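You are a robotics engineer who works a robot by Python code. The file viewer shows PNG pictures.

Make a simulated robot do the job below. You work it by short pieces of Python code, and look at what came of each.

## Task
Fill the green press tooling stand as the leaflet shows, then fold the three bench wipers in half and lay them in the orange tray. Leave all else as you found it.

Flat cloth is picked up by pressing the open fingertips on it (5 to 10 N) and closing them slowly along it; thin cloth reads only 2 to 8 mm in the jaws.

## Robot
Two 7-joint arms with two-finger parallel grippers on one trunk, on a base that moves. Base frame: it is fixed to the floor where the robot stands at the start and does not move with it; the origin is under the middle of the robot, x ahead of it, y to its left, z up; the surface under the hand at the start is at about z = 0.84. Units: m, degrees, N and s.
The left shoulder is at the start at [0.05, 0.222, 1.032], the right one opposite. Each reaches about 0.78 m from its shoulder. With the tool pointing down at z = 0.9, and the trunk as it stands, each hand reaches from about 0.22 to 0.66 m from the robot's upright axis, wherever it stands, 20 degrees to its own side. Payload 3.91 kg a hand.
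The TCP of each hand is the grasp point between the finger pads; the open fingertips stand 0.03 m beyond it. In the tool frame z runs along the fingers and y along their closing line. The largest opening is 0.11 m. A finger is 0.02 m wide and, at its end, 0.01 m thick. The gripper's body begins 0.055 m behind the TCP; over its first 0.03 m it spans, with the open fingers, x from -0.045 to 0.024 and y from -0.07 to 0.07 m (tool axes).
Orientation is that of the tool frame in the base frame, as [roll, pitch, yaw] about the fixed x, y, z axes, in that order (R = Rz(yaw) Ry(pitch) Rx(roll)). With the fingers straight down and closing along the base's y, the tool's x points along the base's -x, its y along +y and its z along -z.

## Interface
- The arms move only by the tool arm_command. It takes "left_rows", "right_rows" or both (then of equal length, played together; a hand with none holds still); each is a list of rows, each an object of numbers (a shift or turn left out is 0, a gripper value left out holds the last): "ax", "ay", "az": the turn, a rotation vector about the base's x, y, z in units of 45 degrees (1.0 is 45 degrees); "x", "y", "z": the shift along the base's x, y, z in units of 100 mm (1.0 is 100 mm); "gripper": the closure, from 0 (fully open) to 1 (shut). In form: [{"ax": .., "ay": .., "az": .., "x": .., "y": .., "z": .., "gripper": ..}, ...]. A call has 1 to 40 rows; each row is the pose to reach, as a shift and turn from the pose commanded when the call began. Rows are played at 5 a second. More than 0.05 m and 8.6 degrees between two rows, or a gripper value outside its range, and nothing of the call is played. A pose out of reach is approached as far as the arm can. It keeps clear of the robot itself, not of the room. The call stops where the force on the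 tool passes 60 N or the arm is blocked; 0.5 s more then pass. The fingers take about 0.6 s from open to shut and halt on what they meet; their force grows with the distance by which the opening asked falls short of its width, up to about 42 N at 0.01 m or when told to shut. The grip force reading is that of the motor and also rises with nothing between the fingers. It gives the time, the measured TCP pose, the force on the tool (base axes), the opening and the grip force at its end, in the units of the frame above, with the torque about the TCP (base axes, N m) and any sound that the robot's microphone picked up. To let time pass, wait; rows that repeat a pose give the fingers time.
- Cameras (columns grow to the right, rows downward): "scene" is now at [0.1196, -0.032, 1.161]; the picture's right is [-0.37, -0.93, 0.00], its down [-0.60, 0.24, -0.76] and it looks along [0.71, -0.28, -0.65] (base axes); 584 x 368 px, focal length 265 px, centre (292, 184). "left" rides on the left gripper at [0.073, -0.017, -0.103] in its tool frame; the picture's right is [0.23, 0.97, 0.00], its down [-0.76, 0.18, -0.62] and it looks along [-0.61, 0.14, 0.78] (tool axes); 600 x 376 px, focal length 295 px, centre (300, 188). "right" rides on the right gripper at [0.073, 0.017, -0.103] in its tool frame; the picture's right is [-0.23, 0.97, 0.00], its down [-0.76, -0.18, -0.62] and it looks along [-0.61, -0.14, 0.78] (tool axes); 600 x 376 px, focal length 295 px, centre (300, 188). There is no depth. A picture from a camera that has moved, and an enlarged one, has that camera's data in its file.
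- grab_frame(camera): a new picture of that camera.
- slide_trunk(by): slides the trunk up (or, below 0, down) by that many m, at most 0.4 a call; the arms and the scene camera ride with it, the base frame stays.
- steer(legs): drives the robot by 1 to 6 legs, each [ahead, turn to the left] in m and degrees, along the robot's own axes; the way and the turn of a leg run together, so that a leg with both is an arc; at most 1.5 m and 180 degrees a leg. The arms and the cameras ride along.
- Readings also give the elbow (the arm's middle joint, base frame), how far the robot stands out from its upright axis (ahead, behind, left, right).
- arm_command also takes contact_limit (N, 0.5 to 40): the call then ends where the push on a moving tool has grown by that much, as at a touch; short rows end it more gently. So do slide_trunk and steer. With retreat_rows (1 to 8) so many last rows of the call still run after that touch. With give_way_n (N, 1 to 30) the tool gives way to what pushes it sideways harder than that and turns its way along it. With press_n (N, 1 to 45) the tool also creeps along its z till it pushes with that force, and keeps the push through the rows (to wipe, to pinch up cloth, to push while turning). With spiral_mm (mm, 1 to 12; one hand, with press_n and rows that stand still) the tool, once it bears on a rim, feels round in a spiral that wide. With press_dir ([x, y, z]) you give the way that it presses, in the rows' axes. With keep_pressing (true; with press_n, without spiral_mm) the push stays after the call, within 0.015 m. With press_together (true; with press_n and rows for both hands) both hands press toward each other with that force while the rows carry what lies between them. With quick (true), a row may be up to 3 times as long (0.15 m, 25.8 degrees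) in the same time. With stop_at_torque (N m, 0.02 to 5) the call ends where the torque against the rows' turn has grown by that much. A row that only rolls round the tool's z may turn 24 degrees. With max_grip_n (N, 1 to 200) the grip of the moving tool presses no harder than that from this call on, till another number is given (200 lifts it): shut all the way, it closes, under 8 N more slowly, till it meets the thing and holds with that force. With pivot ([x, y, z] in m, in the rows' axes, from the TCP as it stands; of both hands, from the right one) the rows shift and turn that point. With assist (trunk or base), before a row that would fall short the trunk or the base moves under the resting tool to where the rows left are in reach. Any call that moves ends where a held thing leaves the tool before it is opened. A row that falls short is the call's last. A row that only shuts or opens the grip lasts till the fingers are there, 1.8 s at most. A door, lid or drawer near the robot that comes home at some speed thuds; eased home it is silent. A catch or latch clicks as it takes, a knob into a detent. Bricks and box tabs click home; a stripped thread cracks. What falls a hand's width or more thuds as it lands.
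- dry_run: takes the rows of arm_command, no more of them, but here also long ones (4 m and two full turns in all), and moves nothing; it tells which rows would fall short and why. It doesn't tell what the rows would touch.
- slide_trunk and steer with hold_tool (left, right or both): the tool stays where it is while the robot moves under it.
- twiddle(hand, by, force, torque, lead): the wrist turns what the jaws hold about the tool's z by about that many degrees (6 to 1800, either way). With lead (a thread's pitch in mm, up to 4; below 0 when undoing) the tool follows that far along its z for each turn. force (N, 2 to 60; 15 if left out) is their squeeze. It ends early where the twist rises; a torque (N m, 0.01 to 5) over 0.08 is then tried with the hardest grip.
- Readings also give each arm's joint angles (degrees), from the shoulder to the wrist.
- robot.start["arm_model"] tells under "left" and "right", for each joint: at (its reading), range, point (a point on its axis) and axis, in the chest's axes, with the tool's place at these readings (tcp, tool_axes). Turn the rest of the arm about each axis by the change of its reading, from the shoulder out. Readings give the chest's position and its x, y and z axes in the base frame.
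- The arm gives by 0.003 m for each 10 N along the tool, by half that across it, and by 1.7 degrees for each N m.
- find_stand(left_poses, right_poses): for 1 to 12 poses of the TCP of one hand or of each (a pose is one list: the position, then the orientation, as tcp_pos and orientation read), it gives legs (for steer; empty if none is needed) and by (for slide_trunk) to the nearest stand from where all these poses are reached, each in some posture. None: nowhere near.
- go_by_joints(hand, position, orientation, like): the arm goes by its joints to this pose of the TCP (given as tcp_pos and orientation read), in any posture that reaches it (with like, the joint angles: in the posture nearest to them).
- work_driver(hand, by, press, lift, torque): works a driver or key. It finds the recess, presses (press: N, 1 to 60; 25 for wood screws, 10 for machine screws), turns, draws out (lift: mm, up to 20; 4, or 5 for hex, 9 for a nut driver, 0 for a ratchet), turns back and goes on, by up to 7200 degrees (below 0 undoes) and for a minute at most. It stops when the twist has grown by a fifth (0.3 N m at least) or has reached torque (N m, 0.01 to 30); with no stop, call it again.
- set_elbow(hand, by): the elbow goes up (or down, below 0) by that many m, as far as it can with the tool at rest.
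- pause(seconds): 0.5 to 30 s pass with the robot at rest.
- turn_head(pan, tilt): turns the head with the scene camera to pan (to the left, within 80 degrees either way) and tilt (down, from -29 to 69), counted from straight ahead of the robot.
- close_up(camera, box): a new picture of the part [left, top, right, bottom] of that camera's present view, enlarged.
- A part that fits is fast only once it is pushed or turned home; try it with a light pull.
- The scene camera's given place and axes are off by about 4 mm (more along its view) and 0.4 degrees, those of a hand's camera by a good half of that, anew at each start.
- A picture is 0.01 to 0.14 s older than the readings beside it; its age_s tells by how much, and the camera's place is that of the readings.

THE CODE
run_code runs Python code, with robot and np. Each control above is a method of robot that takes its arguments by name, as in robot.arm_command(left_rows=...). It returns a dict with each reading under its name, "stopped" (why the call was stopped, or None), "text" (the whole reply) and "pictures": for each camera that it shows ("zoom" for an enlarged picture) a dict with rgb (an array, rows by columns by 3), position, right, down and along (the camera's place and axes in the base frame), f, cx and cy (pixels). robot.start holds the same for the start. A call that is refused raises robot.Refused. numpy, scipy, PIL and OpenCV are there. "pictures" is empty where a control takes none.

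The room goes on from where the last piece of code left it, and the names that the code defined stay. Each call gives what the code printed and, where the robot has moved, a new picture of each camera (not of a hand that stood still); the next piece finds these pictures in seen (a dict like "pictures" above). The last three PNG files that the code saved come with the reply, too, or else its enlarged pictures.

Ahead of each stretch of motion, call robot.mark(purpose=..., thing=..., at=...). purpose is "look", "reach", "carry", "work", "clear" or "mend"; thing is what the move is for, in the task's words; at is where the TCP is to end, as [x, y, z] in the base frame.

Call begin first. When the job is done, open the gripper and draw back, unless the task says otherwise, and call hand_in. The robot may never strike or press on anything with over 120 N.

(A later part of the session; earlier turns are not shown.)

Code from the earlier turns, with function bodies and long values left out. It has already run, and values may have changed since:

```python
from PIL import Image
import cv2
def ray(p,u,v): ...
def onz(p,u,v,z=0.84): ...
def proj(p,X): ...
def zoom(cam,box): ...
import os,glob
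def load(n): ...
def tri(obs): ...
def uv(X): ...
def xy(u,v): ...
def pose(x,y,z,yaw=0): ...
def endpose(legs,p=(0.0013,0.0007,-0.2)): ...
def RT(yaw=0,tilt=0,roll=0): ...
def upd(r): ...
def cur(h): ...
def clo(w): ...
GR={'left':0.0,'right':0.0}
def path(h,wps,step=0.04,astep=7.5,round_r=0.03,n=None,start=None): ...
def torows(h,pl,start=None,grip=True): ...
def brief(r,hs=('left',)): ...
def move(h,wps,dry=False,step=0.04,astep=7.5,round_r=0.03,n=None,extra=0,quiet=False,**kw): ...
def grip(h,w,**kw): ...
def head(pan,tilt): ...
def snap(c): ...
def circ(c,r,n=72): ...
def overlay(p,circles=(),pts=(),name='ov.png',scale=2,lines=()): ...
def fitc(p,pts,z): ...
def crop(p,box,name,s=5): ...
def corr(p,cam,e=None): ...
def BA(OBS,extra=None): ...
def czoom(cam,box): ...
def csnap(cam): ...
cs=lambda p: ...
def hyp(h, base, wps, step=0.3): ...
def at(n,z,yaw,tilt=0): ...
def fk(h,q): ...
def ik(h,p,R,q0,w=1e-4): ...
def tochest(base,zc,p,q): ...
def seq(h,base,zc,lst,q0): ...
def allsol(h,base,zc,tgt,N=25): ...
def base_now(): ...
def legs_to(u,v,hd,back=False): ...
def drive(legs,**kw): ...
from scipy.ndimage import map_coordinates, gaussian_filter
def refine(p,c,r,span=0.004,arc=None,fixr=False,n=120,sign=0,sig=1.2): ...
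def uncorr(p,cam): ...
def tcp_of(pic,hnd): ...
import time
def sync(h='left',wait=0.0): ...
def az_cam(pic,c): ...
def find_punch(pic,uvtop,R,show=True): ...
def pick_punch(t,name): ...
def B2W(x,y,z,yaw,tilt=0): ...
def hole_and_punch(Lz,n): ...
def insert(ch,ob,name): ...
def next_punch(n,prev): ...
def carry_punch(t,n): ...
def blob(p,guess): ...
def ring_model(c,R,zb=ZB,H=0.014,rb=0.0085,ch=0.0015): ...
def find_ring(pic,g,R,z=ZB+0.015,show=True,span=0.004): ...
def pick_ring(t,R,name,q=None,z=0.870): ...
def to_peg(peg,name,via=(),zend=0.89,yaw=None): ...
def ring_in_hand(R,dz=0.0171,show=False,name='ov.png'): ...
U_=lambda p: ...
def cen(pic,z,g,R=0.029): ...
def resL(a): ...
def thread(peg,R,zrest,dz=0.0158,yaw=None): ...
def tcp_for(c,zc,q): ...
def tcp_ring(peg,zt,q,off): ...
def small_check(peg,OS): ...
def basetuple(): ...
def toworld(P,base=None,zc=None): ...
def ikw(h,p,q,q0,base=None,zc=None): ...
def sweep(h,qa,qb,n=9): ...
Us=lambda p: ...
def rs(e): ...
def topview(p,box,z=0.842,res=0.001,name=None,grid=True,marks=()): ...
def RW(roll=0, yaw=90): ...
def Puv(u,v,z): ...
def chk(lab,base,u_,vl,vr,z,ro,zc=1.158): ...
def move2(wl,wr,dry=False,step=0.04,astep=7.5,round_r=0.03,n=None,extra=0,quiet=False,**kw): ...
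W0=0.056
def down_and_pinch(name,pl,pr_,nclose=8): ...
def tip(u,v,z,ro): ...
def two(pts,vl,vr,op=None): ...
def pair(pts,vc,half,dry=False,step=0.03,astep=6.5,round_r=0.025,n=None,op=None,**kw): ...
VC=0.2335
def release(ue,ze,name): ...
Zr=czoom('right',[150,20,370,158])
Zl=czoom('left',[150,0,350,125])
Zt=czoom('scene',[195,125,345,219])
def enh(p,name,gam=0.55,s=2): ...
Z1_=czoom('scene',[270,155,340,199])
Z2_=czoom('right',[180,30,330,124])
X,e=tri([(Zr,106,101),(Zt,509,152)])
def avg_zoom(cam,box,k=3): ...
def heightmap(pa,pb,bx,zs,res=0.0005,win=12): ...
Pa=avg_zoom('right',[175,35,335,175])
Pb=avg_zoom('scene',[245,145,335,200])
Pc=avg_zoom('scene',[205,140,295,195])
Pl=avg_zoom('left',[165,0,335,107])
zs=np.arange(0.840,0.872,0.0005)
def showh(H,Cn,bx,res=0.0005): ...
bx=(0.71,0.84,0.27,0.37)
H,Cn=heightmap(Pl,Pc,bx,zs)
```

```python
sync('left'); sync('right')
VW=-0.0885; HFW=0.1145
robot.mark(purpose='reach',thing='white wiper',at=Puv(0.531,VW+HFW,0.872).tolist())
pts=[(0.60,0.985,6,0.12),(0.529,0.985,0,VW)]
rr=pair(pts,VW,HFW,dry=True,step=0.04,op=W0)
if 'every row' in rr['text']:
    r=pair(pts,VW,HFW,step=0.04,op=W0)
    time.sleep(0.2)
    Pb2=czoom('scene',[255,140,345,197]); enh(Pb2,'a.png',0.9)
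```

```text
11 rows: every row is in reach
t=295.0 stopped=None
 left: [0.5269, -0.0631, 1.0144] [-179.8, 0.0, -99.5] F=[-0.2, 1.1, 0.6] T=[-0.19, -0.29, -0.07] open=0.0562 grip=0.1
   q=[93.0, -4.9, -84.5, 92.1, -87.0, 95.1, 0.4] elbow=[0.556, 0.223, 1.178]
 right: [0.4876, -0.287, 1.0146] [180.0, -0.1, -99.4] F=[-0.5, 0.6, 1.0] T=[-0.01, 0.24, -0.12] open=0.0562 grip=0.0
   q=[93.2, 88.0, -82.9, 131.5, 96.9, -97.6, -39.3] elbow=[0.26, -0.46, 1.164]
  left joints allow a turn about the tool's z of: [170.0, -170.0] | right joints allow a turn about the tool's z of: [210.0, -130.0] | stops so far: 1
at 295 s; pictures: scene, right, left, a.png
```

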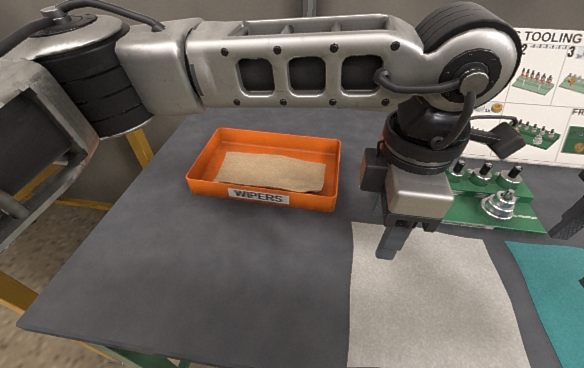

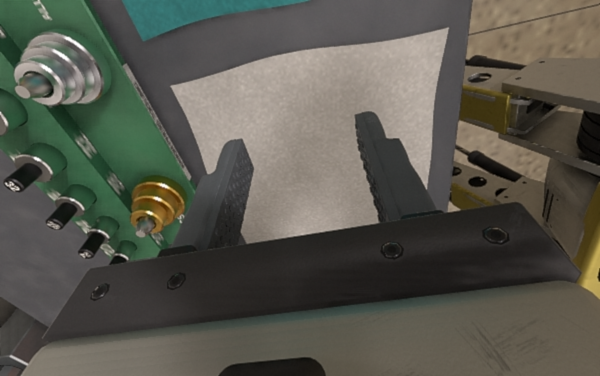

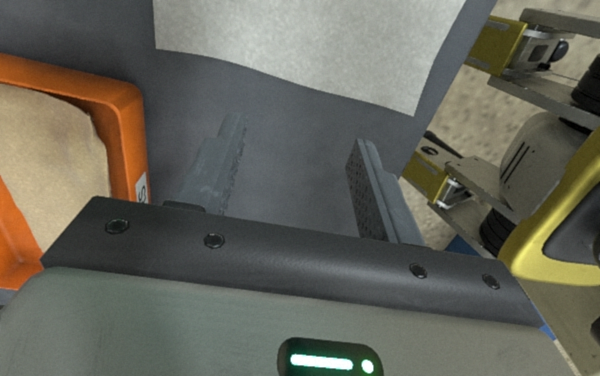

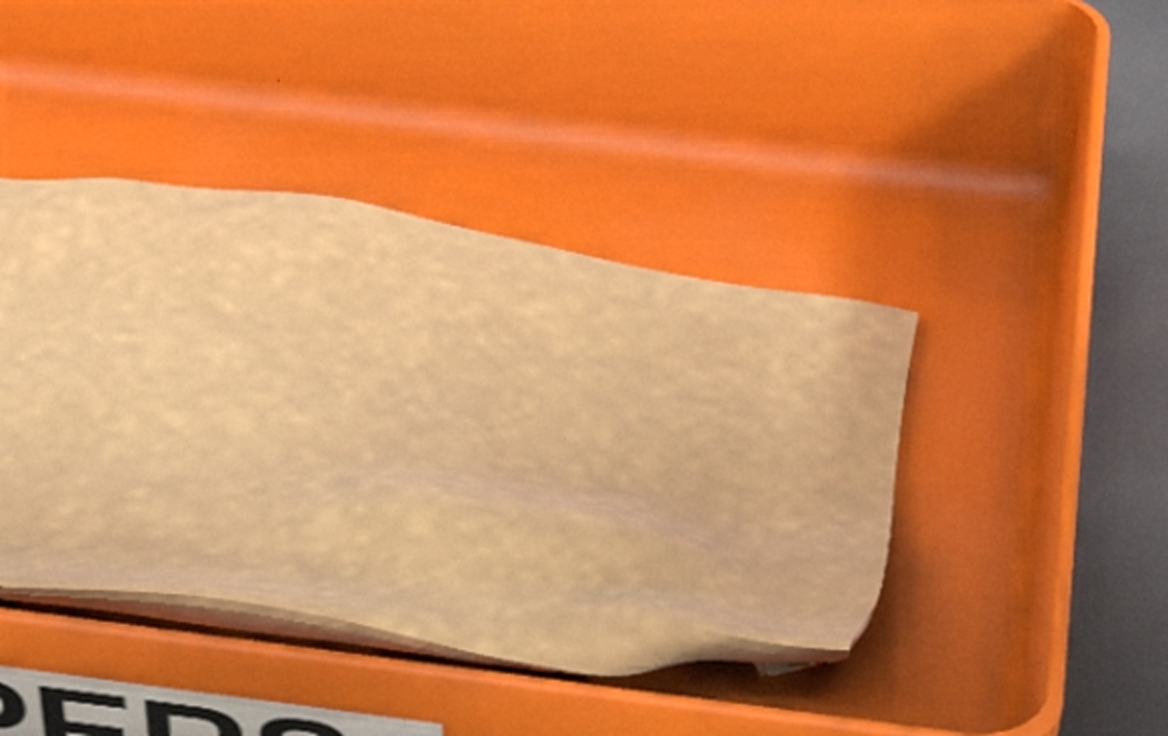

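```python
Pl2=czoom('left',[0,70,150,200]); enh(Pl2,'b.png',0.9)
def showh(H,Cn,bx,res=0.0005,th=0.5):
    u0,u1,v0,v1=bx; vs=np.arange(v1-0.005,v0,-0.01)
    print('u\\v  '+' '.join(f'{v*1000:4.0f}' for v in vs))
    for u_ in np.arange(u1-0.005,u0,-0.01):
        i=int((u1-u_)/res); print(f'{u_:.3f} '+' '.join((f'{(H[i,int((v1-v)/res)]-0.84)*1000:4.1f}' if Cn[i,int((v1-v)/res)]>th else '   .') for v in vs))
def hm2(pa,pb,bx,zs,res=0.0005,win=14):
    def prep(p,z):
        im=topview(p,bx,z=z,res=res).astype(np.float32); m=((im[...,2]>0.42*im[...,0])&(im[...,0]>60)&(im[...,0]>1.1*im[...,2])).astype(np.uint8)
        m=cv2.erode(cv2.medianBlur(m,5),np.ones((7,7),np.uint8)).astype(np.float32); g=np.log(im.mean(2)+5)
        f=lambda s:gaussian_filter(g*m,s)/(gaussian_filter(m,s)+1e-6)
        return (f(2.0)-f(6))*m
    sc=[]
    for z in zs:
        a,b=prep(pa,z),prep(pb,z); sc.append(gaussian_filter(a*b,win)/np.sqrt(gaussian_filter(a*a,win)*gaussian_filter(b*b,win)+1e-12))
    sc=np.array(sc); return zs[sc.argmax(0)],sc.max(0)
bx=(0.70,0.84,0.09,0.22); H,Cn=hm2(Pa,Pb2,bx,zs); showh(H,Cn,bx,th=0.35)
bx=(0.70,0.84,0.09,0.25); H,Cn=hm2(Pl2,Pb2,bx,zs); showh(H,Cn,bx,th=0.35)
```

```text
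code103:11: RuntimeWarning: invalid value encountered in log
  m=cv2.erode(cv2.medianBlur(m,5),np.ones((7,7),np.uint8)).astype(np.float32); g=np.log(im.mean(2)+5)
u\v   215  205  195  185  175  165  155  145  135  125  115  105   95
0.835    .    .    .    .  7.0  7.0  6.5  5.0  5.0    .    .    .    .
0.825    .    .    .    .  6.5  6.5  6.5  5.5  5.5    .    .    .    .
0.815    .    .    .    .  5.5  6.0  6.0  6.0  6.5    .    .    .    .
0.805    .    .    .    .  4.5  4.5  4.5  5.0    .    .    .    .    .
0.795    .    .    .    .  4.5  4.5  4.5  4.5    .    .    .    .    .
0.785    .    .    .    .  5.5  5.5  5.5  5.0    .    .    .    .    .
0.775    .    .    .    .  6.0  6.0  6.0  5.5    .    .    .    .    .
0.765    .    .    .    .    .  6.5  6.5  6.5    .    .    .    .    .
0.755    .    .    .    .    .    .    .    .    .    .    .    .    .
0.745    .    .    .    . 13.5 15.0    .    .    .    .    .    .    .
0.735    .    .    .    . 13.0 14.5 15.5    .    .    .    .    .    .
0.725    .    .    .    . 13.0 13.0    .    .    .    .    .    .    .
0.715    .    .    .    .    .    . 11.0    .    .    .    .    .    .
0.705    .    .    .    .    .    . 11.0    .    .    .    .    .    .
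u\v   245  235  225  215  205  195  185  175  165  155  145  135  125  115  105   95
0.835  8.5 10.0 10.5 10.5 10.0  9.5  8.5    .    .    .    .    .    .    .    .    .
0.825  9.5  9.5 10.0 10.0  9.5  9.0  9.0  9.0  9.0    .    .    .    .    .    .    .
0.815  9.0  9.0  9.0  9.5  9.0  9.0  9.0  9.0  9.0  9.0  8.5    .    .    .    .    .
0.805  8.0  8.0  8.5  8.5  8.5  8.5  8.5  8.5  8.5  8.5  8.5  8.5  8.5    .    .    .
0.795  8.0  8.0  8.0  8.0  8.0  8.0  8.0  8.0  8.0  8.0  8.0  8.5  9.0  9.0  8.5  8.5
0.785  8.0  8.0  8.0  8.0  8.0  8.0  8.0  8.0  8.0  8.0  8.0  9.0  9.0  9.0  9.0  8.5
0.775  7.5  7.5  8.0  8.0  8.5  8.5  8.5  8.5  8.5  8.5  8.5  9.0  9.0  9.0  9.0  9.0
0.765  7.5  7.5  8.0  8.0  9.0  9.5 10.0  9.5  8.5  8.5  8.5  9.0  9.5  9.5  9.5  9.5
0.755  8.0  8.0  8.5  9.0 10.0    .    . 16.0    .  9.0  9.0 10.0 10.0 10.0 10.0 10.0
0.745    .  9.0  9.5 10.5 12.0 14.0 15.5 16.0 17.0 18.0    .    . 12.5 12.5 12.5 12.5
0.735    .    . 11.0 12.0 13.0 14.5 15.5 16.0 17.0 18.0 18.0 18.5    .    . 17.0 16.0
0.725    .    . 13.5 14.5 14.5 14.5 16.0 16.5 17.0 18.0 18.5 20.5 22.0    .    .    .
0.715    .    . 14.5 14.5 14.5 14.5 16.0 16.5 17.5 18.0 18.5 20.5 22.0 22.0    .    .
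0.705    .    . 14.5 13.5 14.5 14.5 14.5 17.0 17.5 17.0 18.0 18.5 19.5 22.0    .    .
at 295 s; pictures: b.png
```

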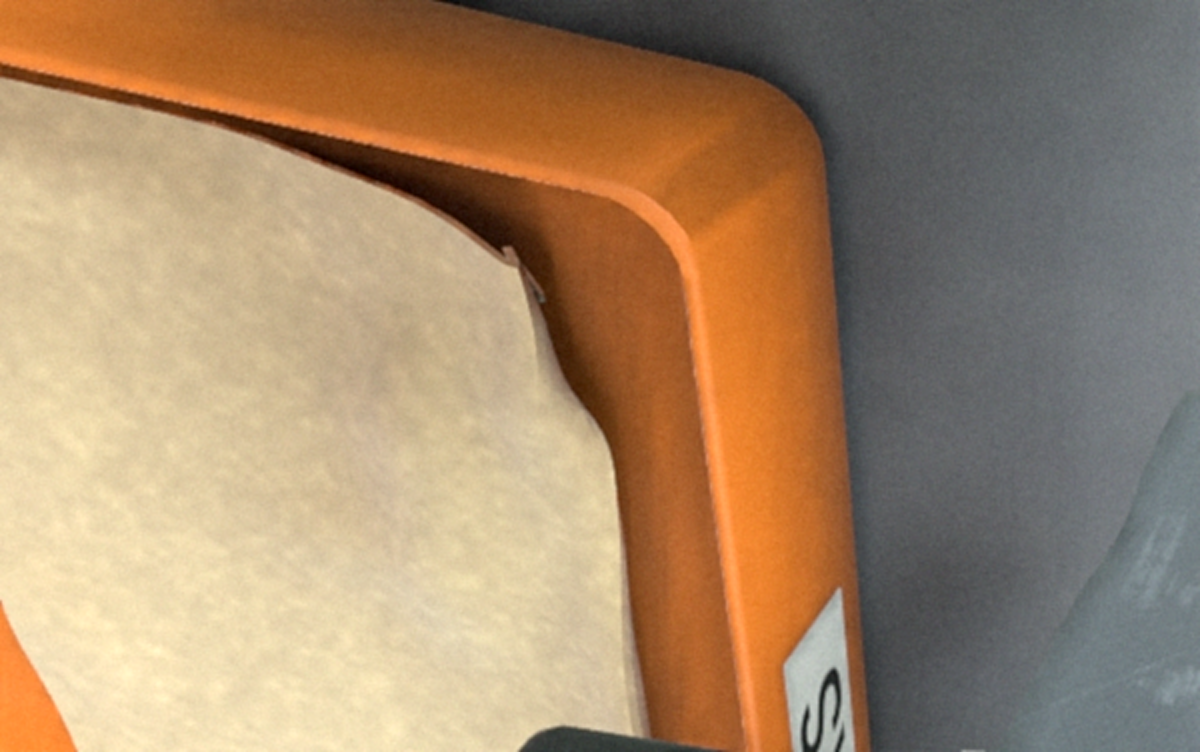

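```python
for n,ob_ in dict(point=[(Pb2,765/2,675/2),(Pl2,545/2,300/2)],point2=[(Pb2,806/2,668/2),(Pl2,510/2,248/2)],crease=[(Pb2,850/2,650/2),(Pl2,516/2,265/2)]).items():
    X,e=tri(ob_); print(n,uv(X),X[2].round(3),e)
Lc=csnap('left'); Rc=csnap('right')
a,b_=onz(Lc,156,48,0.843),onz(Lc,416,116,0.843); print('left corners',uv(a),uv(b_),uv((a+b_)/2),'edge',uv(onz(Lc,275,79,0.843)),'tcp',uv(tcp_of(Lc,'left')[0]))
a,b_=onz(Rc,171,85,0.843),onz(Rc,449,27,0.843); print('right corners',uv(a),uv(b_),uv((a+b_)/2),'edge',uv(onz(Rc,310,47,0.843)),'tcp',uv(tcp_of(Rc,'right')[0]))
Zp_=czoom('left',[35,105,85,137]); enh(Zp_,'a.png',0.7)
Zq_=czoom('scene',[300,180,335,202]); enh(Zq_,'b.png',0.7)
```

```text
point [0.716 0.123] 0.852 [array([-0. , -0.5]), array([ 0.4, -0.3])]
point2 [0.722 0.116] 0.849 [array([-0. , -0.5]), array([ 0.5, -0.3])]
crease [0.712 0.109] 0.865 [array([ 0. , -0.2]), array([ 0.1, -0.1])]
left corners [0.656 0.04 ] [0.403 0.046] [0.529 0.043] edge [0.549 0.043] tcp [0.529 0.026]
right corners [ 0.652 -0.21 ] [ 0.402 -0.203] [ 0.527 -0.206] edge [ 0.518 -0.213] tcp [ 0.529 -0.202]
at 295 s; pictures: a.png, b.png
```

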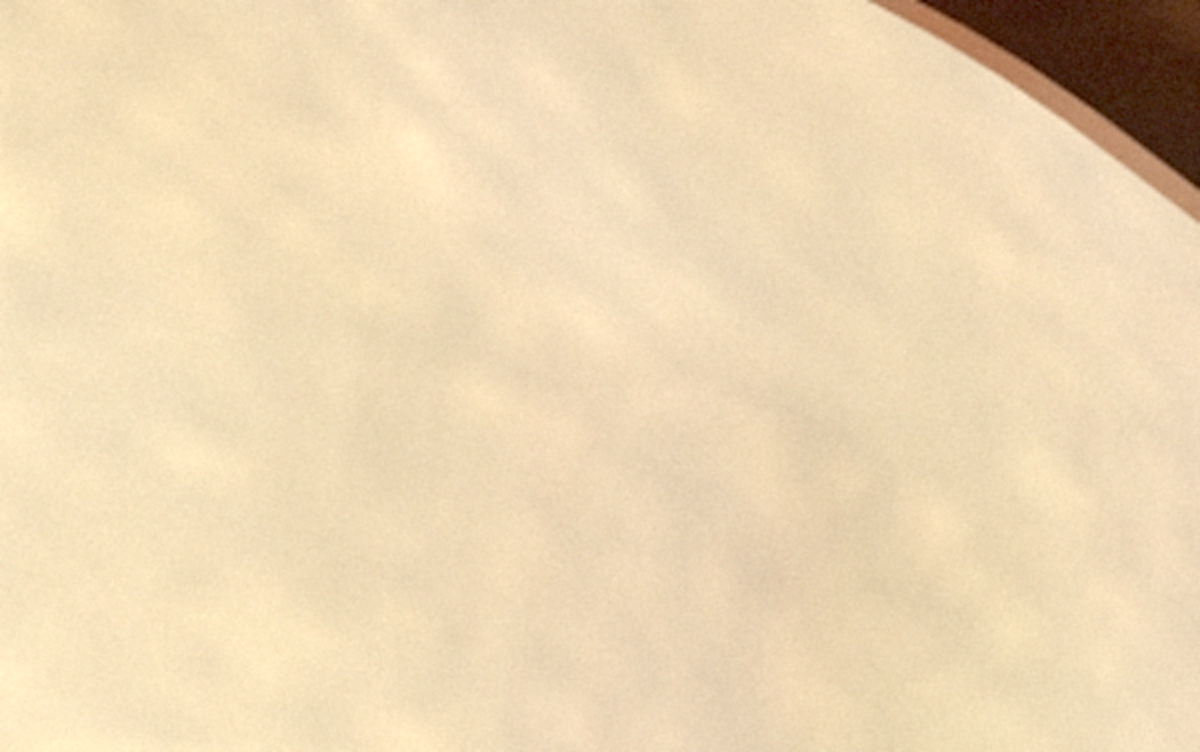

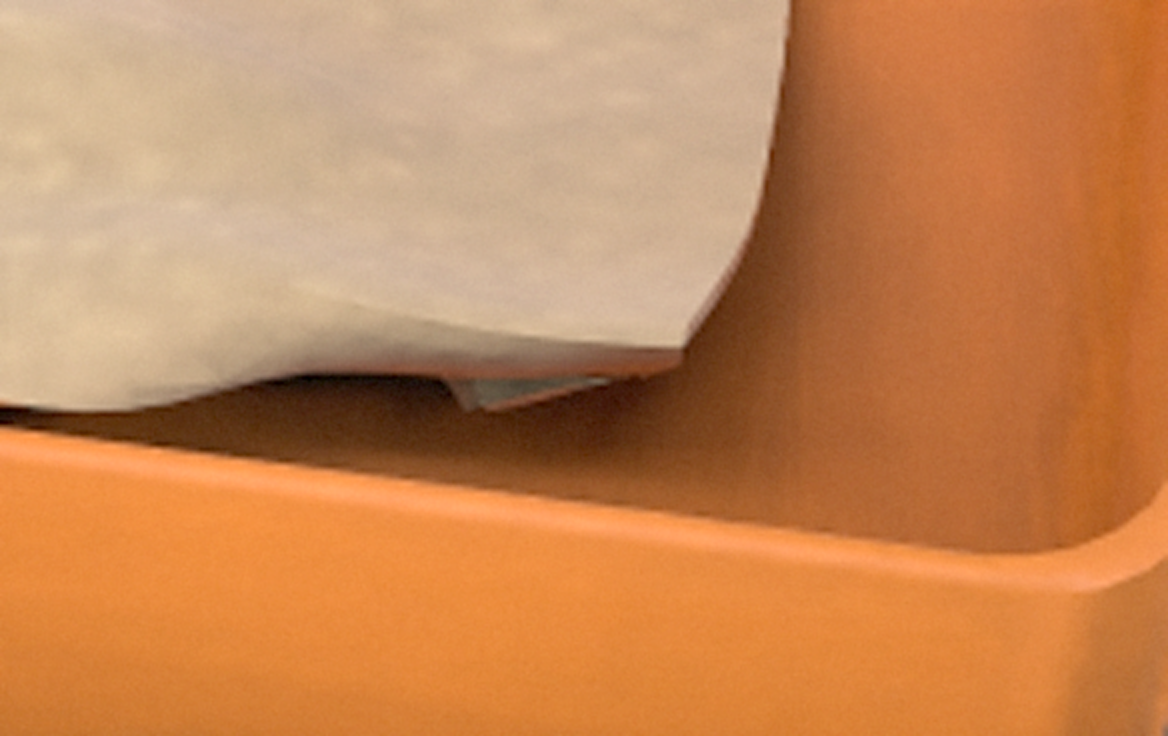

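```python
def far_edge(p,z,vs,res=0.00025):
    bx=(0.80,0.86,0.09,0.37); im=topview(p,bx,z=z,res=res).astype(np.float32); ratio=gaussian_filter((im[...,2]+1)/(im[...,0]+1),(1.5,4)); valid=im.sum(2)>30
    out=[]
    for v_ in vs:
        j=int((bx[3]-v_)/res); c=ratio[:,j]; g=np.gradient(c); g[~cv2.erode(valid.astype(np.uint8),np.ones((15,15),np.uint8)).astype(bool)[:,j]]=0; i=np.argmax(g); out.append(bx[1]-i*res if g[i]>0.012 else np.nan)
    return np.array(out)
vs=np.arange(0.205,0.104,-0.01)
for nm,pa in (('right',Pa),('right2',Z2_)):
    d=[far_edge(pa,z,vs)-far_edge(Pb2,z,vs) for z in (0.84,0.86)]
    print(nm,np.round(-d[0]/(d[1]-d[0])*20,1))
print(np.round(vs,3)); print(np.round(far_edge(Pb2,0.847,vs),4))
def hm3(pa,pb,bx,zs,res=0.0005,win=9):
    def prep(p,z):
        im=np.clip(topview(p,bx,z=z,res=res).astype(np.float32),0,255); m=((im[...,2]>0.36*im[...,0])&(im[...,0]>40)&(im[...,0]>1.15*im[...,2])).astype(np.uint8)
        m=cv2.erode(cv2.medianBlur(m,5),np.ones((5,5),np.uint8)).astype(np.float32); g=np.log(im.mean(2)+5)
        f=lambda s:gaussian_filter(g*m,s)/(gaussian_filter(m,s)+1e-6)
        return (f(1.5)-f(4))*m
    sc=[]
    for z in zs:
        a,b=prep(pa,z),prep(pb,z); sc.append(gaussian_filter(a*b,win)/np.sqrt(gaussian_filter(a*a,win)*gaussian_filter(b*b,win)+1e-12))
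    sc=np.array(sc); return zs[sc.argmax(0)],sc.max(0)
bx=(0.76,0.83,0.10,0.19); H,Cn=hm3(Pa,Pb2,bx,np.arange(0.841,0.853,0.00025)); showh(H,Cn,bx,th=0.3)
Pl3=czoom('left',[0,85,70,175])
H,Cn=hm3(Pl3,Pb2,bx,np.arange(0.841,0.855,0.00025)); showh(H,Cn,bx,th=0.3)
```

```text
right [5.6 5.  4.9 5.6 5.  5.1 5.1 4.8 4.8 5.  4.1]
right2 [nan nan nan nan nan 5.1 5.3 4.8 5.  5.5 4.2]
[0.205 0.195 0.185 0.175 0.165 0.155 0.145 0.135 0.125 0.115 0.105]
[0.8352 0.833  0.8312 0.8295 0.8275 0.826  0.8245 0.8238 0.8235 0.8232
 0.8218]
u\v   185  175  165  155  145  135  125  115  105
0.825  6.0  7.0  7.0  7.5  6.0  6.0  7.0  7.5    .
0.815  5.5  5.2  7.0  6.7  6.2  6.2  7.0  6.2  5.5
0.805  5.2  5.2  5.5  5.2  5.0  6.0  7.2  6.0  5.7
0.795  4.7  4.5  4.5  5.0  4.5  5.0  6.0  6.7  6.7
0.785  4.7    .  6.0  6.0  4.7  5.2  6.5  7.2    .
0.775    .    .  5.5  6.0  5.2  5.7  6.7    .  5.2
0.765    .  5.7  6.0  6.0  6.2  6.2    .  6.5  6.2
u\v   185  175  165  155  145  135  125  115  105
0.825  9.0    .    .    .    .    .    .    .    .
0.815  9.0  8.7  8.7  9.0    .    .    .    .    .
0.805  8.5  8.5  8.7  8.7  8.0  9.0  9.0    .    .
0.795  7.7  8.0  7.7  8.0  8.2  8.7  9.0  8.7  8.5
0.785  8.0  8.0  8.0  8.0  8.2  8.7  9.0  9.2  8.7
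0.775  8.7  8.5  8.0  8.0  8.2  8.7  9.2  9.0  8.7
0.765 10.0  9.2  8.5  8.5  8.5  8.5  9.2  9.2  9.2
at 295 s; pictures: 497_zoom.png
```

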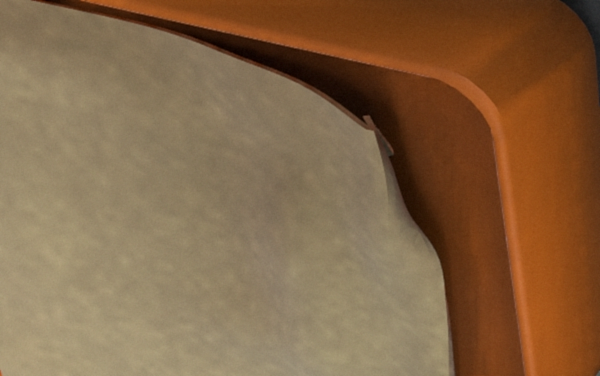

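```python
sync('left'); sync('right')
PL,PR=(0.530,0.030),(0.527,-0.202)
r=move2([(Puv(*PL,0.90),RW(0))],[(Puv(*PR,0.90),RW(0))],step=0.035,quiet=True)
r=down_and_pinch('white wiper',PL,PR)
Zr=czoom('right',[230,70,370,158])
```

```text
t=301.8 stopped=None
 left: [0.5288, -0.0599, 0.8716] [-180.0, -0.2, -100.0] F=[0.1, 1.2, 6.9] T=[-0.05, -0.3, 0.0] open=0.0023 grip=26.4
   q=[79.7, -4.6, -98.8, 89.7, -100.3, 81.9, -1.6] elbow=[0.551, 0.225, 1.104]
 right: [0.487, -0.2857, 0.872] [-179.9, -0.3, -99.7] F=[0.8, -0.4, 9.0] T=[-0.24, 0.03, -0.14] open=0.0023 grip=26.1
   q=[73.7, 85.2, -95.5, 128.6, 74.7, -74.2, -37.2] elbow=[0.273, -0.459, 1.146]
  left joints allow a turn about the tool's z of: [170.0, -190.0] | right joints allow a turn about the tool's z of: [210.0, -130.0] | stops so far: 1
at 302 s; pictures: scene, right, left, 505_zoom.png
```

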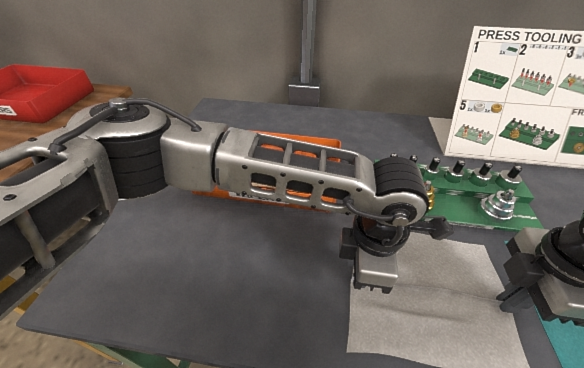

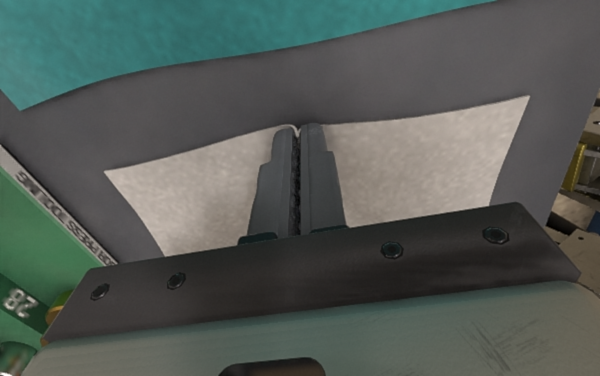

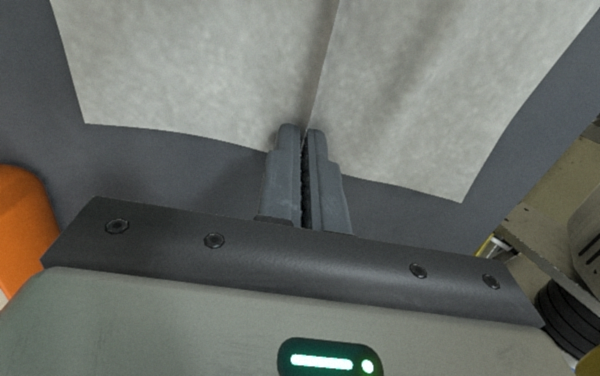

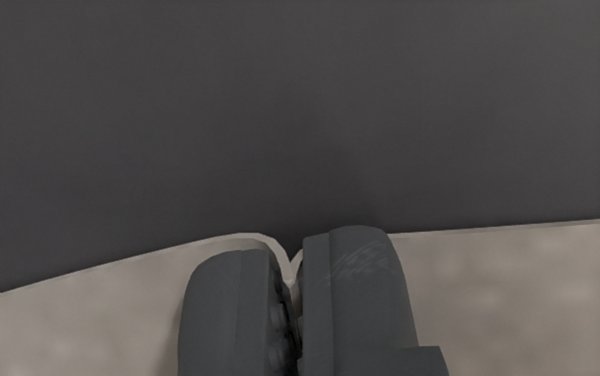

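```python
Lc=csnap('left'); Rc=csnap('right')
for c,pts,h in ((Lc,((85,123),(462,203)),'left'),(Rc,((104,170),(530,96)),'right')):
    print(h,[uv(onz(c,*x,0.843)) for x in pts],uv(tcp_of(c,h)[0]))
sync('left'); sync('right'); pl,pr=cur('left')[0],cur('right')[0]; HF=np.linalg.norm(pl-pr)/2+0.0005; um,vm=uv((pl+pr)/2); print(HF,um,vm)
robot.mark(purpose='work',thing='white wiper',at=[pl[0],pl[1],1.0])
r=pair([(um,0.975,0,vm)],vm,HF,step=0.02)
if min(r['left_opening'],r['right_opening'])>0.001:
    sync('left'); sync('right')
    app=[(0.535,1.015,0,vm+0.04),(0.58,1.025,4,0.15),(0.70,1.027,12,VC),(0.80,1.022,18,VC),(0.841,1.0,18,VC),(0.843,0.978,18,VC)]
    rr=pair(app,VC,HF,dry=True)
    if 'every row' in rr['text']:
        robot.mark(purpose='carry',thing='white wiper',at=tip(0.727,VC+HF,0.863,18).tolist())
        r=pair(app,VC,HF); time.sleep(0.5)
        Zt=czoom('scene',[195,85,355,186]); Zr=czoom('right',[240,20,400,140])
```

```text
left [array([0.639, 0.041]), array([0.423, 0.047])] [0.531 0.029]
right [array([ 0.638, -0.21 ]), array([ 0.42 , -0.202])] [ 0.528 -0.201]
0.11586488532018659 0.529 -0.086
t=304.5 stopped=None
 left: [0.5261, -0.0587, 1.0013] [179.8, 0.1, -99.5] F=[0.2, -1.3, 0.4] T=[-0.06, -0.03, -0.2] open=0.0023 grip=26.2
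   q=[92.0, -4.1, -86.0, 93.2, -87.6, 93.8, 0.6] elbow=[0.557, 0.227, 1.172]
 right: [0.4875, -0.2867, 1.0013] [179.8, 0.3, -99.7] F=[0.2, 0.6, 0.4] T=[-0.05, 0.17, -0.32] open=0.0023 grip=26.3
   q=[86.2, 88.4, -79.0, 131.7, 95.1, -95.4, -39.4] elbow=[0.258, -0.46, 1.162]
  left joints allow a turn about the tool's z of: [170.0, -170.0] | right joints allow a turn about the tool's z of: [210.0, -130.0] | stops so far: 1
20 rows: every row is in reach
t=309.1 stopped=None
 left: [0.8818, 0.2053, 1.0063] [-161.9, 0.3, -99.8] F=[-0.7, -0.4, 0.3] T=[-0.09, -0.06, 0.03] open=0.0023 grip=25.7
   q=[89.7, 15.2, -81.2, 39.9, -102.5, 78.2, -72.5] elbow=[0.559, 0.327, 1.162]
 right: [0.8422, -0.0226, 1.0067] [-162.0, -0.1, -99.4] F=[-0.9, 2.8, 0.8] T=[-0.18, 0.05, 0.02] open=0.0023 grip=26.0
   q=[91.8, 2.4, -87.0, 41.7, 75.7, -81.0, -43.2] elbow=[0.542, -0.168, 1.171]
  left joints allow a turn about the tool's z of: [100.0, -240.0] | right joints allow a turn about the tool's z of: [220.0, -130.0] | stops so far: 1
at 310 s; pictures: scene, right, left, 516_zoom.png, 517_zoom.png
```

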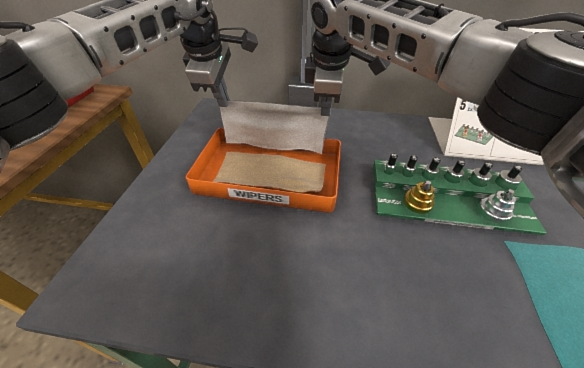

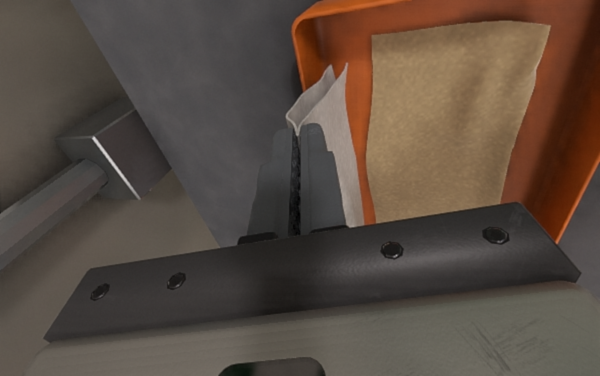

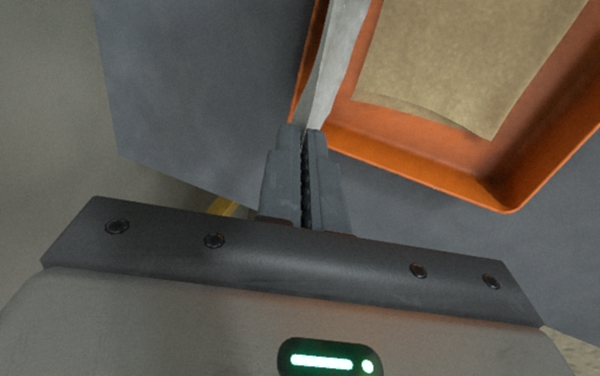

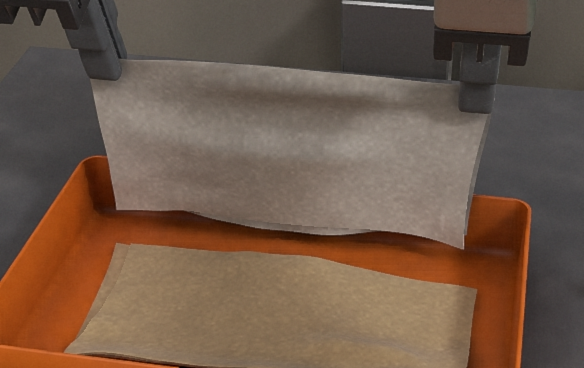

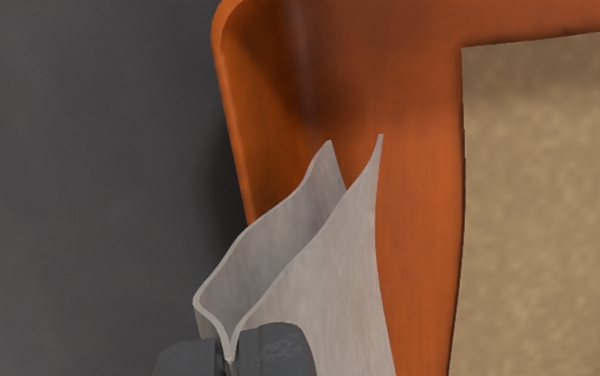

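```python
Zx=czoom('right',[355,0,565,110]); enh(Zx,'a.png',0.7)
for n,ob_ in dict(nearR=[(Zt,464,249),(Zr,381,134)],farR=[(Zt,471,236),(Zr,330,140)]).items():
    X,e=tri(ob_); print(n,uv(X),X[2].round(3),e)
```

```text
nearR [0.842 0.115] 0.865 [array([-0.9, -0.5]), array([ 0.5, -2.8])]
farR [0.853 0.113] 0.868 [array([-2.4, -1.6]), array([ 1.5, -8.3])]
at 311 s; pictures: a.png
```

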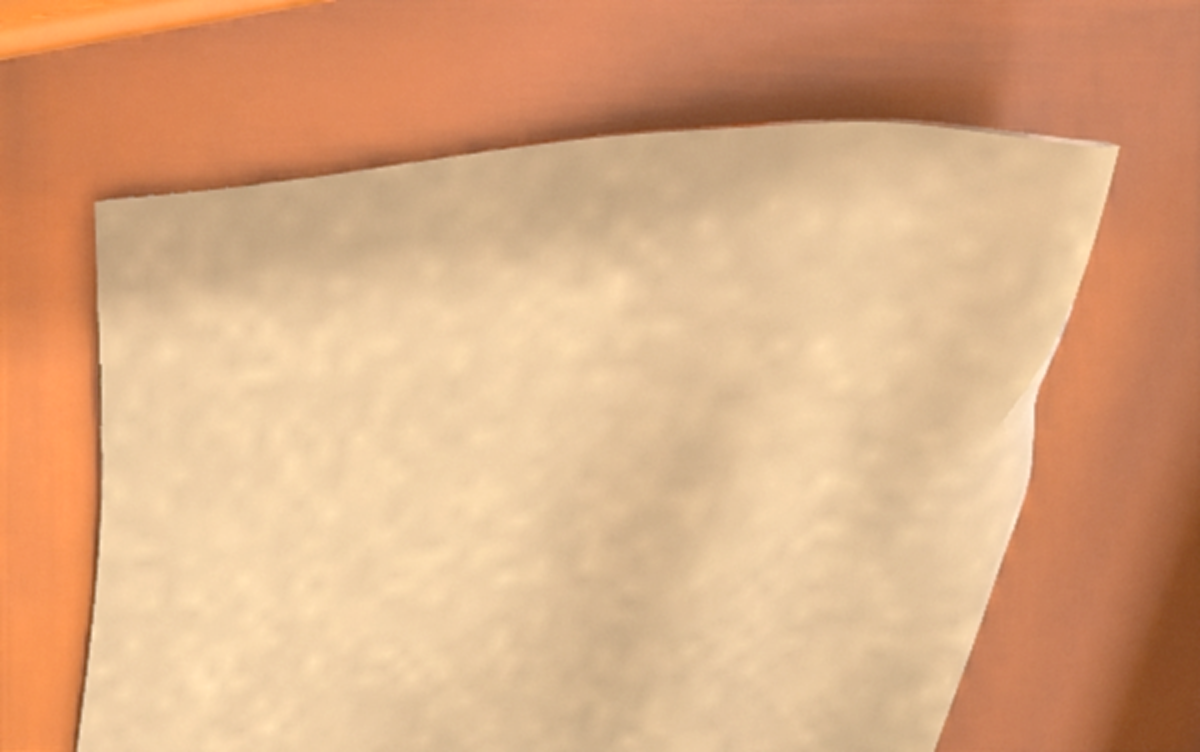

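```python
sync('left'); sync('right')
r=pair([(0.826,0.955,18),(0.777,0.904,18),(0.729,0.863,18)],VC,HF,step=0.014,round_r=0.01)
Zr=czoom('right',[130,70,350,208]); Zl=czoom('left',[120,30,360,180])
```

```text
t=314.5 stopped=None
 left: [0.7687, 0.2237, 0.8915] [-161.8, -0.2, -99.8] F=[-0.5, 0.7, 0.0] T=[-0.12, 0.0, -0.1] open=0.0023 grip=25.9
   q=[76.4, 38.5, -86.5, 85.4, -112.3, 70.3, -47.3] elbow=[0.51, 0.44, 1.104]
 right: [0.7296, -0.0034, 0.8916] [-162.0, -0.1, -99.5] F=[0.0, 0.1, 1.0] T=[0.2, 0.31, -0.05] open=0.0023 grip=25.9
   q=[82.6, 16.2, -96.4, 81.9, 66.3, -76.1, -13.0] elbow=[0.529, -0.24, 1.121]
  left joints allow a turn about the tool's z of: [130.0, -250.0] | right joints allow a turn about the tool's z of: [240.0, -160.0] | stops so far: 1
at 315 s; pictures: scene, right, left, 523_zoom.png, 524_zoom.png
```

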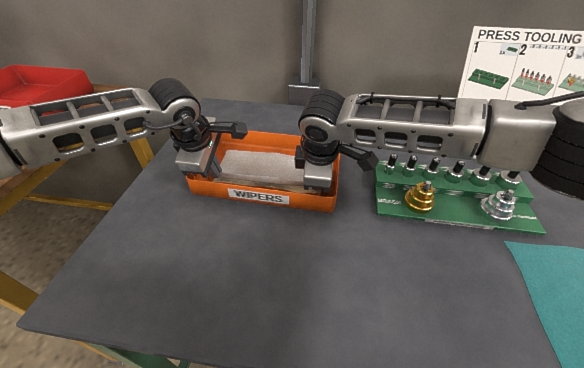

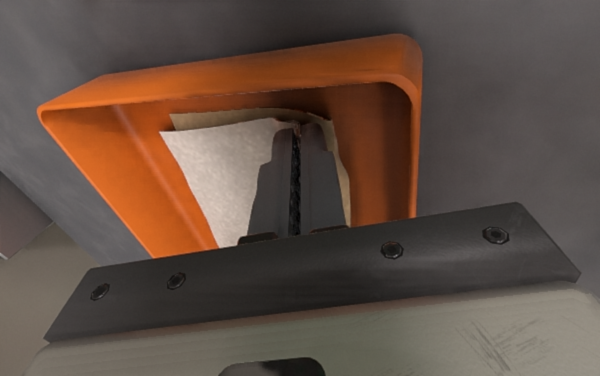

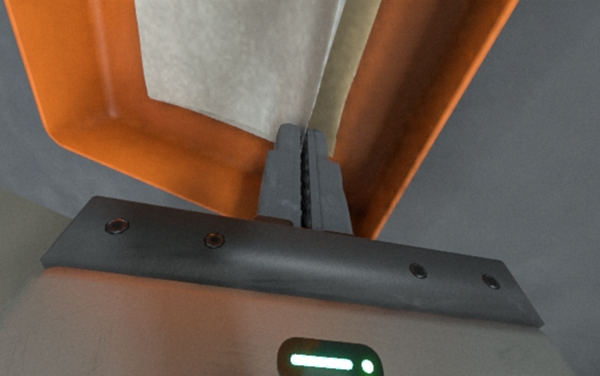

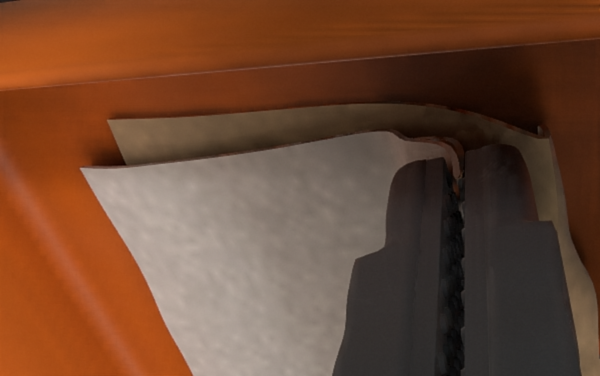

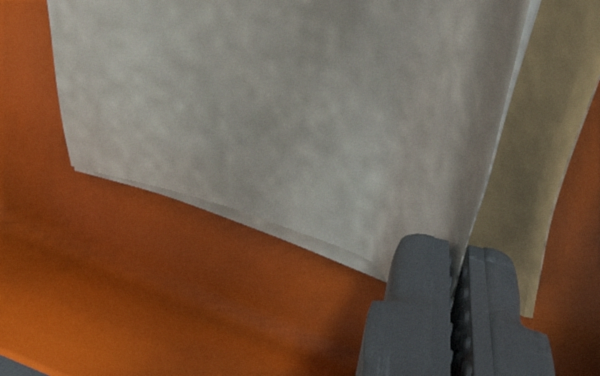

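```python
def release(ue,ze,name,more=(),op2=None):
    sync('left'); sync('right')
    robot.mark(purpose='clear',thing=name,at=tip(ue-0.04,VC+HF,0.96,18).tolist())
    g=clo(0.018); rows=[{'gripper':g}]
    r=upd(robot.arm_command(left_rows=rows,right_rows=rows)); GR['left']=GR['right']=g
    sync('left'); sync('right')
    return pair([(ue-0.017,ze+0.045,18),(ue-0.04,0.965,16)]+list(more),VC,HF,step=0.022,round_r=0.01)
r=release(0.729,0.863,'white wiper')
time.sleep(0.3)
Zr=czoom('right',[150,30,370,168]); Zl=czoom('left',[150,0,350,125]); Zt=czoom('scene',[195,125,345,219])
for hd in (-32,-35,-38,-41): chk('teal',(0.192,0.096,hd),0.53,-0.261,-0.49,0.871,0)
```

```text
t=316.8 stopped=None
 left: [0.7301, 0.2303, 0.9944] [-163.7, -0.1, -99.4] F=[0.2, -0.1, 0.1] T=[-0.06, 0.03, -0.04] open=0.0182 grip=0.1
   q=[85.8, 44.2, -81.3, 97.5, -103.9, 84.7, -43.8] elbow=[0.499, 0.4641, 1.147]
 right: [0.6914, 0.0037, 0.9942] [-164.0, -0.2, -99.4] F=[-0.7, 0.9, -0.7] T=[-0.31, 0.0, -0.29] open=0.0182 grip=0.1
   q=[91.3, 18.9, -88.7, 92.6, 75.5, -89.3, -9.6] elbow=[0.528, -0.253, 1.168]
  left joints allow a turn about the tool's z of: [130.0, -220.0] | right joints allow a turn about the tool's z of: [190.0, -160.0] | stops so far: 1
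teal (0.192, 0.096, -32) [  78.  -17.  -91.   45. -100.   83.    4.] 0.0 [  81.   29.  -93.   40.   90.  -79. -111.] 0.0
teal (0.192, 0.096, -35) [  78.  -11.  -91.   51. -100.   83.    7.] 0.0 [  81.   22.  -92.   31.   90.  -80. -115.] 0.0
teal (0.192, 0.096, -38) [  78.   -6.  -91.   56. -100.   83.   11.] 0.0 [  81.   10.  -91.   14.   90.  -80. -124.] 0.0
teal (0.192, 0.096, -41) [  78.   -1.  -91.   61. -100.   83.   14.] 0.0 [  81.    4. -102.    8.  101.  -78. -127.] 0.008
at 317 s; pictures: scene, right, left, 532_zoom.png, 533_zoom.png, 534_zoom.png
```

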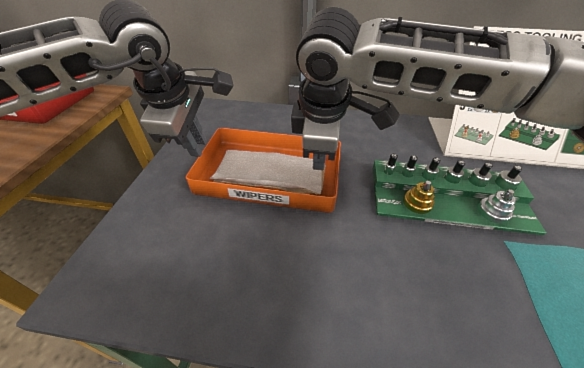

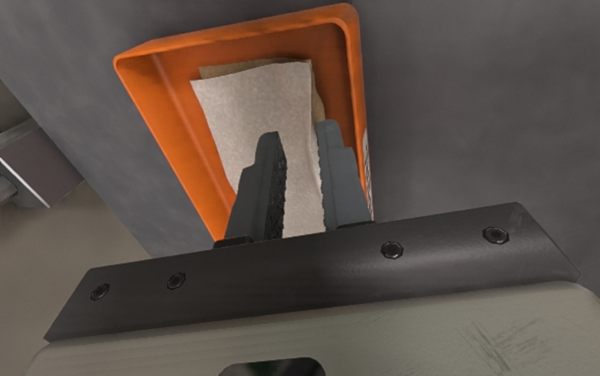

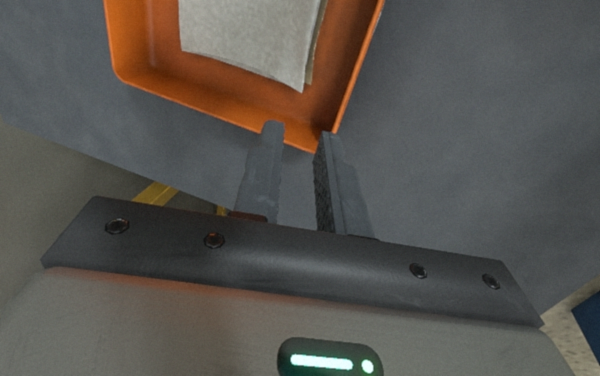

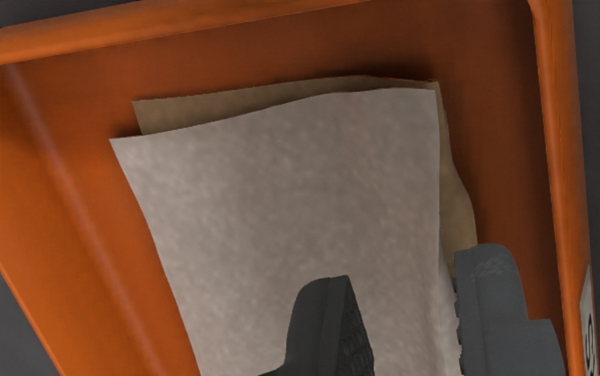

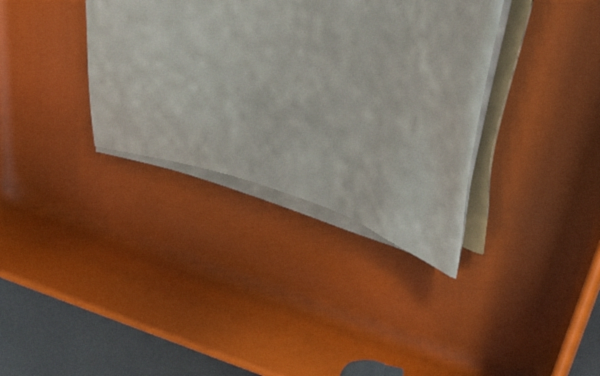

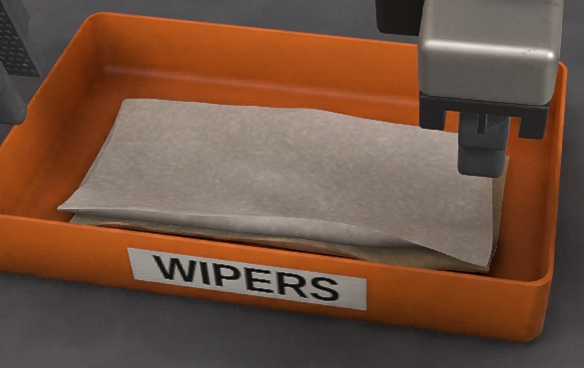

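```python
VT=-0.3755; HFT=0.1145
robot.mark(purpose='reach',thing='teal wiper',at=Puv(0.53,VT+HFT,0.872).tolist())
r=drive([[0,-41]])
sync('left'); sync('right')
pts=[(0.56,0.965,2,-0.30),(0.529,0.93,0,VT),(0.529,0.87,0,VT)]
rr=pair(pts+[(0.529,0.841,0,VT),(0.529,1.02,0,VT)],VT,HFT,dry=True,step=0.04,op=W0)
if 'every row' in rr['text']:
    r=pair(pts,VT,HFT,step=0.035,op=W0)
```

```text
t=319.3 stopped=None
 left: [0.7108, -0.1593, 0.9941] [-163.9, 0.0, -140.7] F=[0.3, 1.1, 0.0] T=[-0.24, -0.04, -0.08] open=0.0182 grip=0.1
   q=[85.8, 44.1, -81.4, 97.3, -103.9, 84.8, -44.0] elbow=[0.6921, 0.168, 1.147]
 right: [0.5311, -0.3038, 0.9938] [-164.0, -0.3, -141.2] F=[-0.4, 1.3, -0.1] T=[-0.13, 0.17, -0.22] open=0.0182 grip=0.0
   q=[91.3, 18.8, -88.7, 92.6, 75.4, -89.5, -9.1] elbow=[0.24, -0.388, 1.168]
  stops so far: 1
base [  0.192   0.094 -34.3  ] [0.56, 0.29, 0.48, 0.36]
17 rows: every row is in reach
t=322.6 stopped=None
 left: [0.4777, -0.3461, 0.9004] [180.0, 0.0, -99.6] F=[0.5, 1.0, 0.6] T=[-0.29, -0.05, -0.02] open=0.0562 grip=0.0
   q=[78.6, -11.4, -86.6, 51.7, -102.2, 87.4, 7.3] elbow=[0.5431, -0.065, 1.107]
 right: [0.4399, -0.5708, 0.9002] [-179.8, -0.3, -99.4] F=[0.9, 0.1, 1.1] T=[0.09, 0.3, 0.17] open=0.0562 grip=0.1
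   q=[81.3, 25.5, -86.2, 37.8, 84.9, -83.6, -112.3] elbow=[0.207, -0.403, 1.123]
  left joints allow a turn about the tool's z of: [180.0, -170.0] | right joints allow a turn about the tool's z of: [280.0, -60.0] | stops so far: 1
at 323 s; pictures: scene, right, left
```

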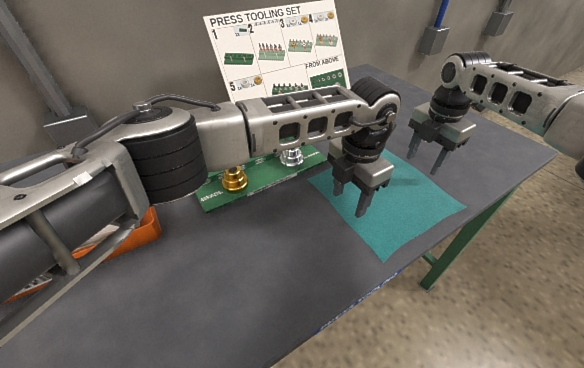

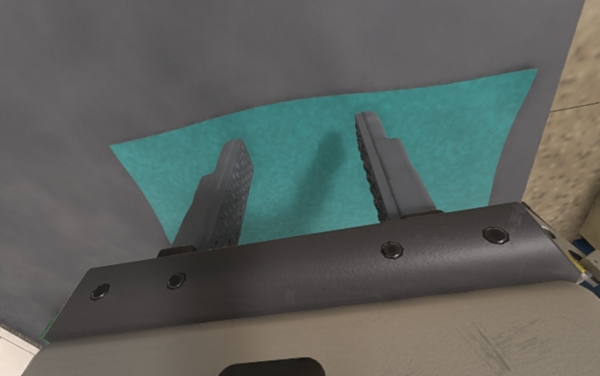

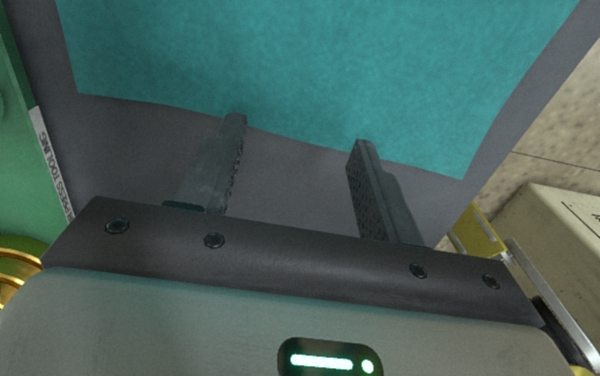

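```python
Lc=csnap('left'); Rc=csnap('right')
a,b_=onz(Lc,78,92,0.843),onz(Lc,462,179,0.843); el=uv(onz(Lc,295,139,0.843)); ml=uv((a+b_)/2); print('left corners',uv(a),uv(b_),ml,'edge',el,'tcp',uv(tcp_of(Lc,'left')[0]))
a,b_=onz(Rc,109,145,0.843),onz(Rc,537,69,0.843); er=uv(onz(Rc,300,98,0.843)); mr=uv((a+b_)/2); print('right corners',uv(a),uv(b_),mr,'edge',er,'tcp',uv(tcp_of(Rc,'right')[0]))
PL=(float(ml[0]),float(el[1])-0.012); PR=(float(mr[0]),float(er[1])+0.012); print(PL,PR)
assert abs(PL[1]+0.261)<0.006 and abs(PR[1]+0.49)<0.006
r=down_and_pinch('teal wiper',PL,PR)
Zr=czoom('right',[230,70,370,158])
```

```text
left corners [ 0.655 -0.25 ] [ 0.406 -0.244] [ 0.531 -0.247] edge [ 0.528 -0.249] tcp [ 0.528 -0.261]
right corners [ 0.651 -0.5  ] [ 0.402 -0.491] [ 0.526 -0.495] edge [ 0.527 -0.503] tcp [ 0.529 -0.49 ]
(0.531, -0.261) (0.526, -0.491)
t=328.5 stopped=None
 left: [0.4821, -0.3466, 0.8715] [-180.0, -0.1, -99.7] F=[0.5, 1.0, 6.2] T=[-0.45, 0.03, -0.04] open=0.0023 grip=26.4
   q=[76.0, -12.3, -88.3, 48.2, -103.3, 84.3, 5.1] elbow=[0.537, -0.065, 1.094]
 right: [0.4378, -0.5709, 0.872] [-179.7, 0.0, -99.8] F=[1.7, -0.2, 6.5] T=[0.02, 0.29, -0.03] open=0.0027 grip=26.3
   q=[78.3, 24.1, -85.3, 34.4, 84.2, -80.9, -113.9] elbow=[0.212, -0.398, 1.1079]
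  left joints allow a turn about the tool's z of: [170.0, -170.0] | right joints allow a turn about the tool's z of: [280.0, -50.0] | stops so far: 1
at 329 s; pictures: scene, right, left, 548_zoom.png
```

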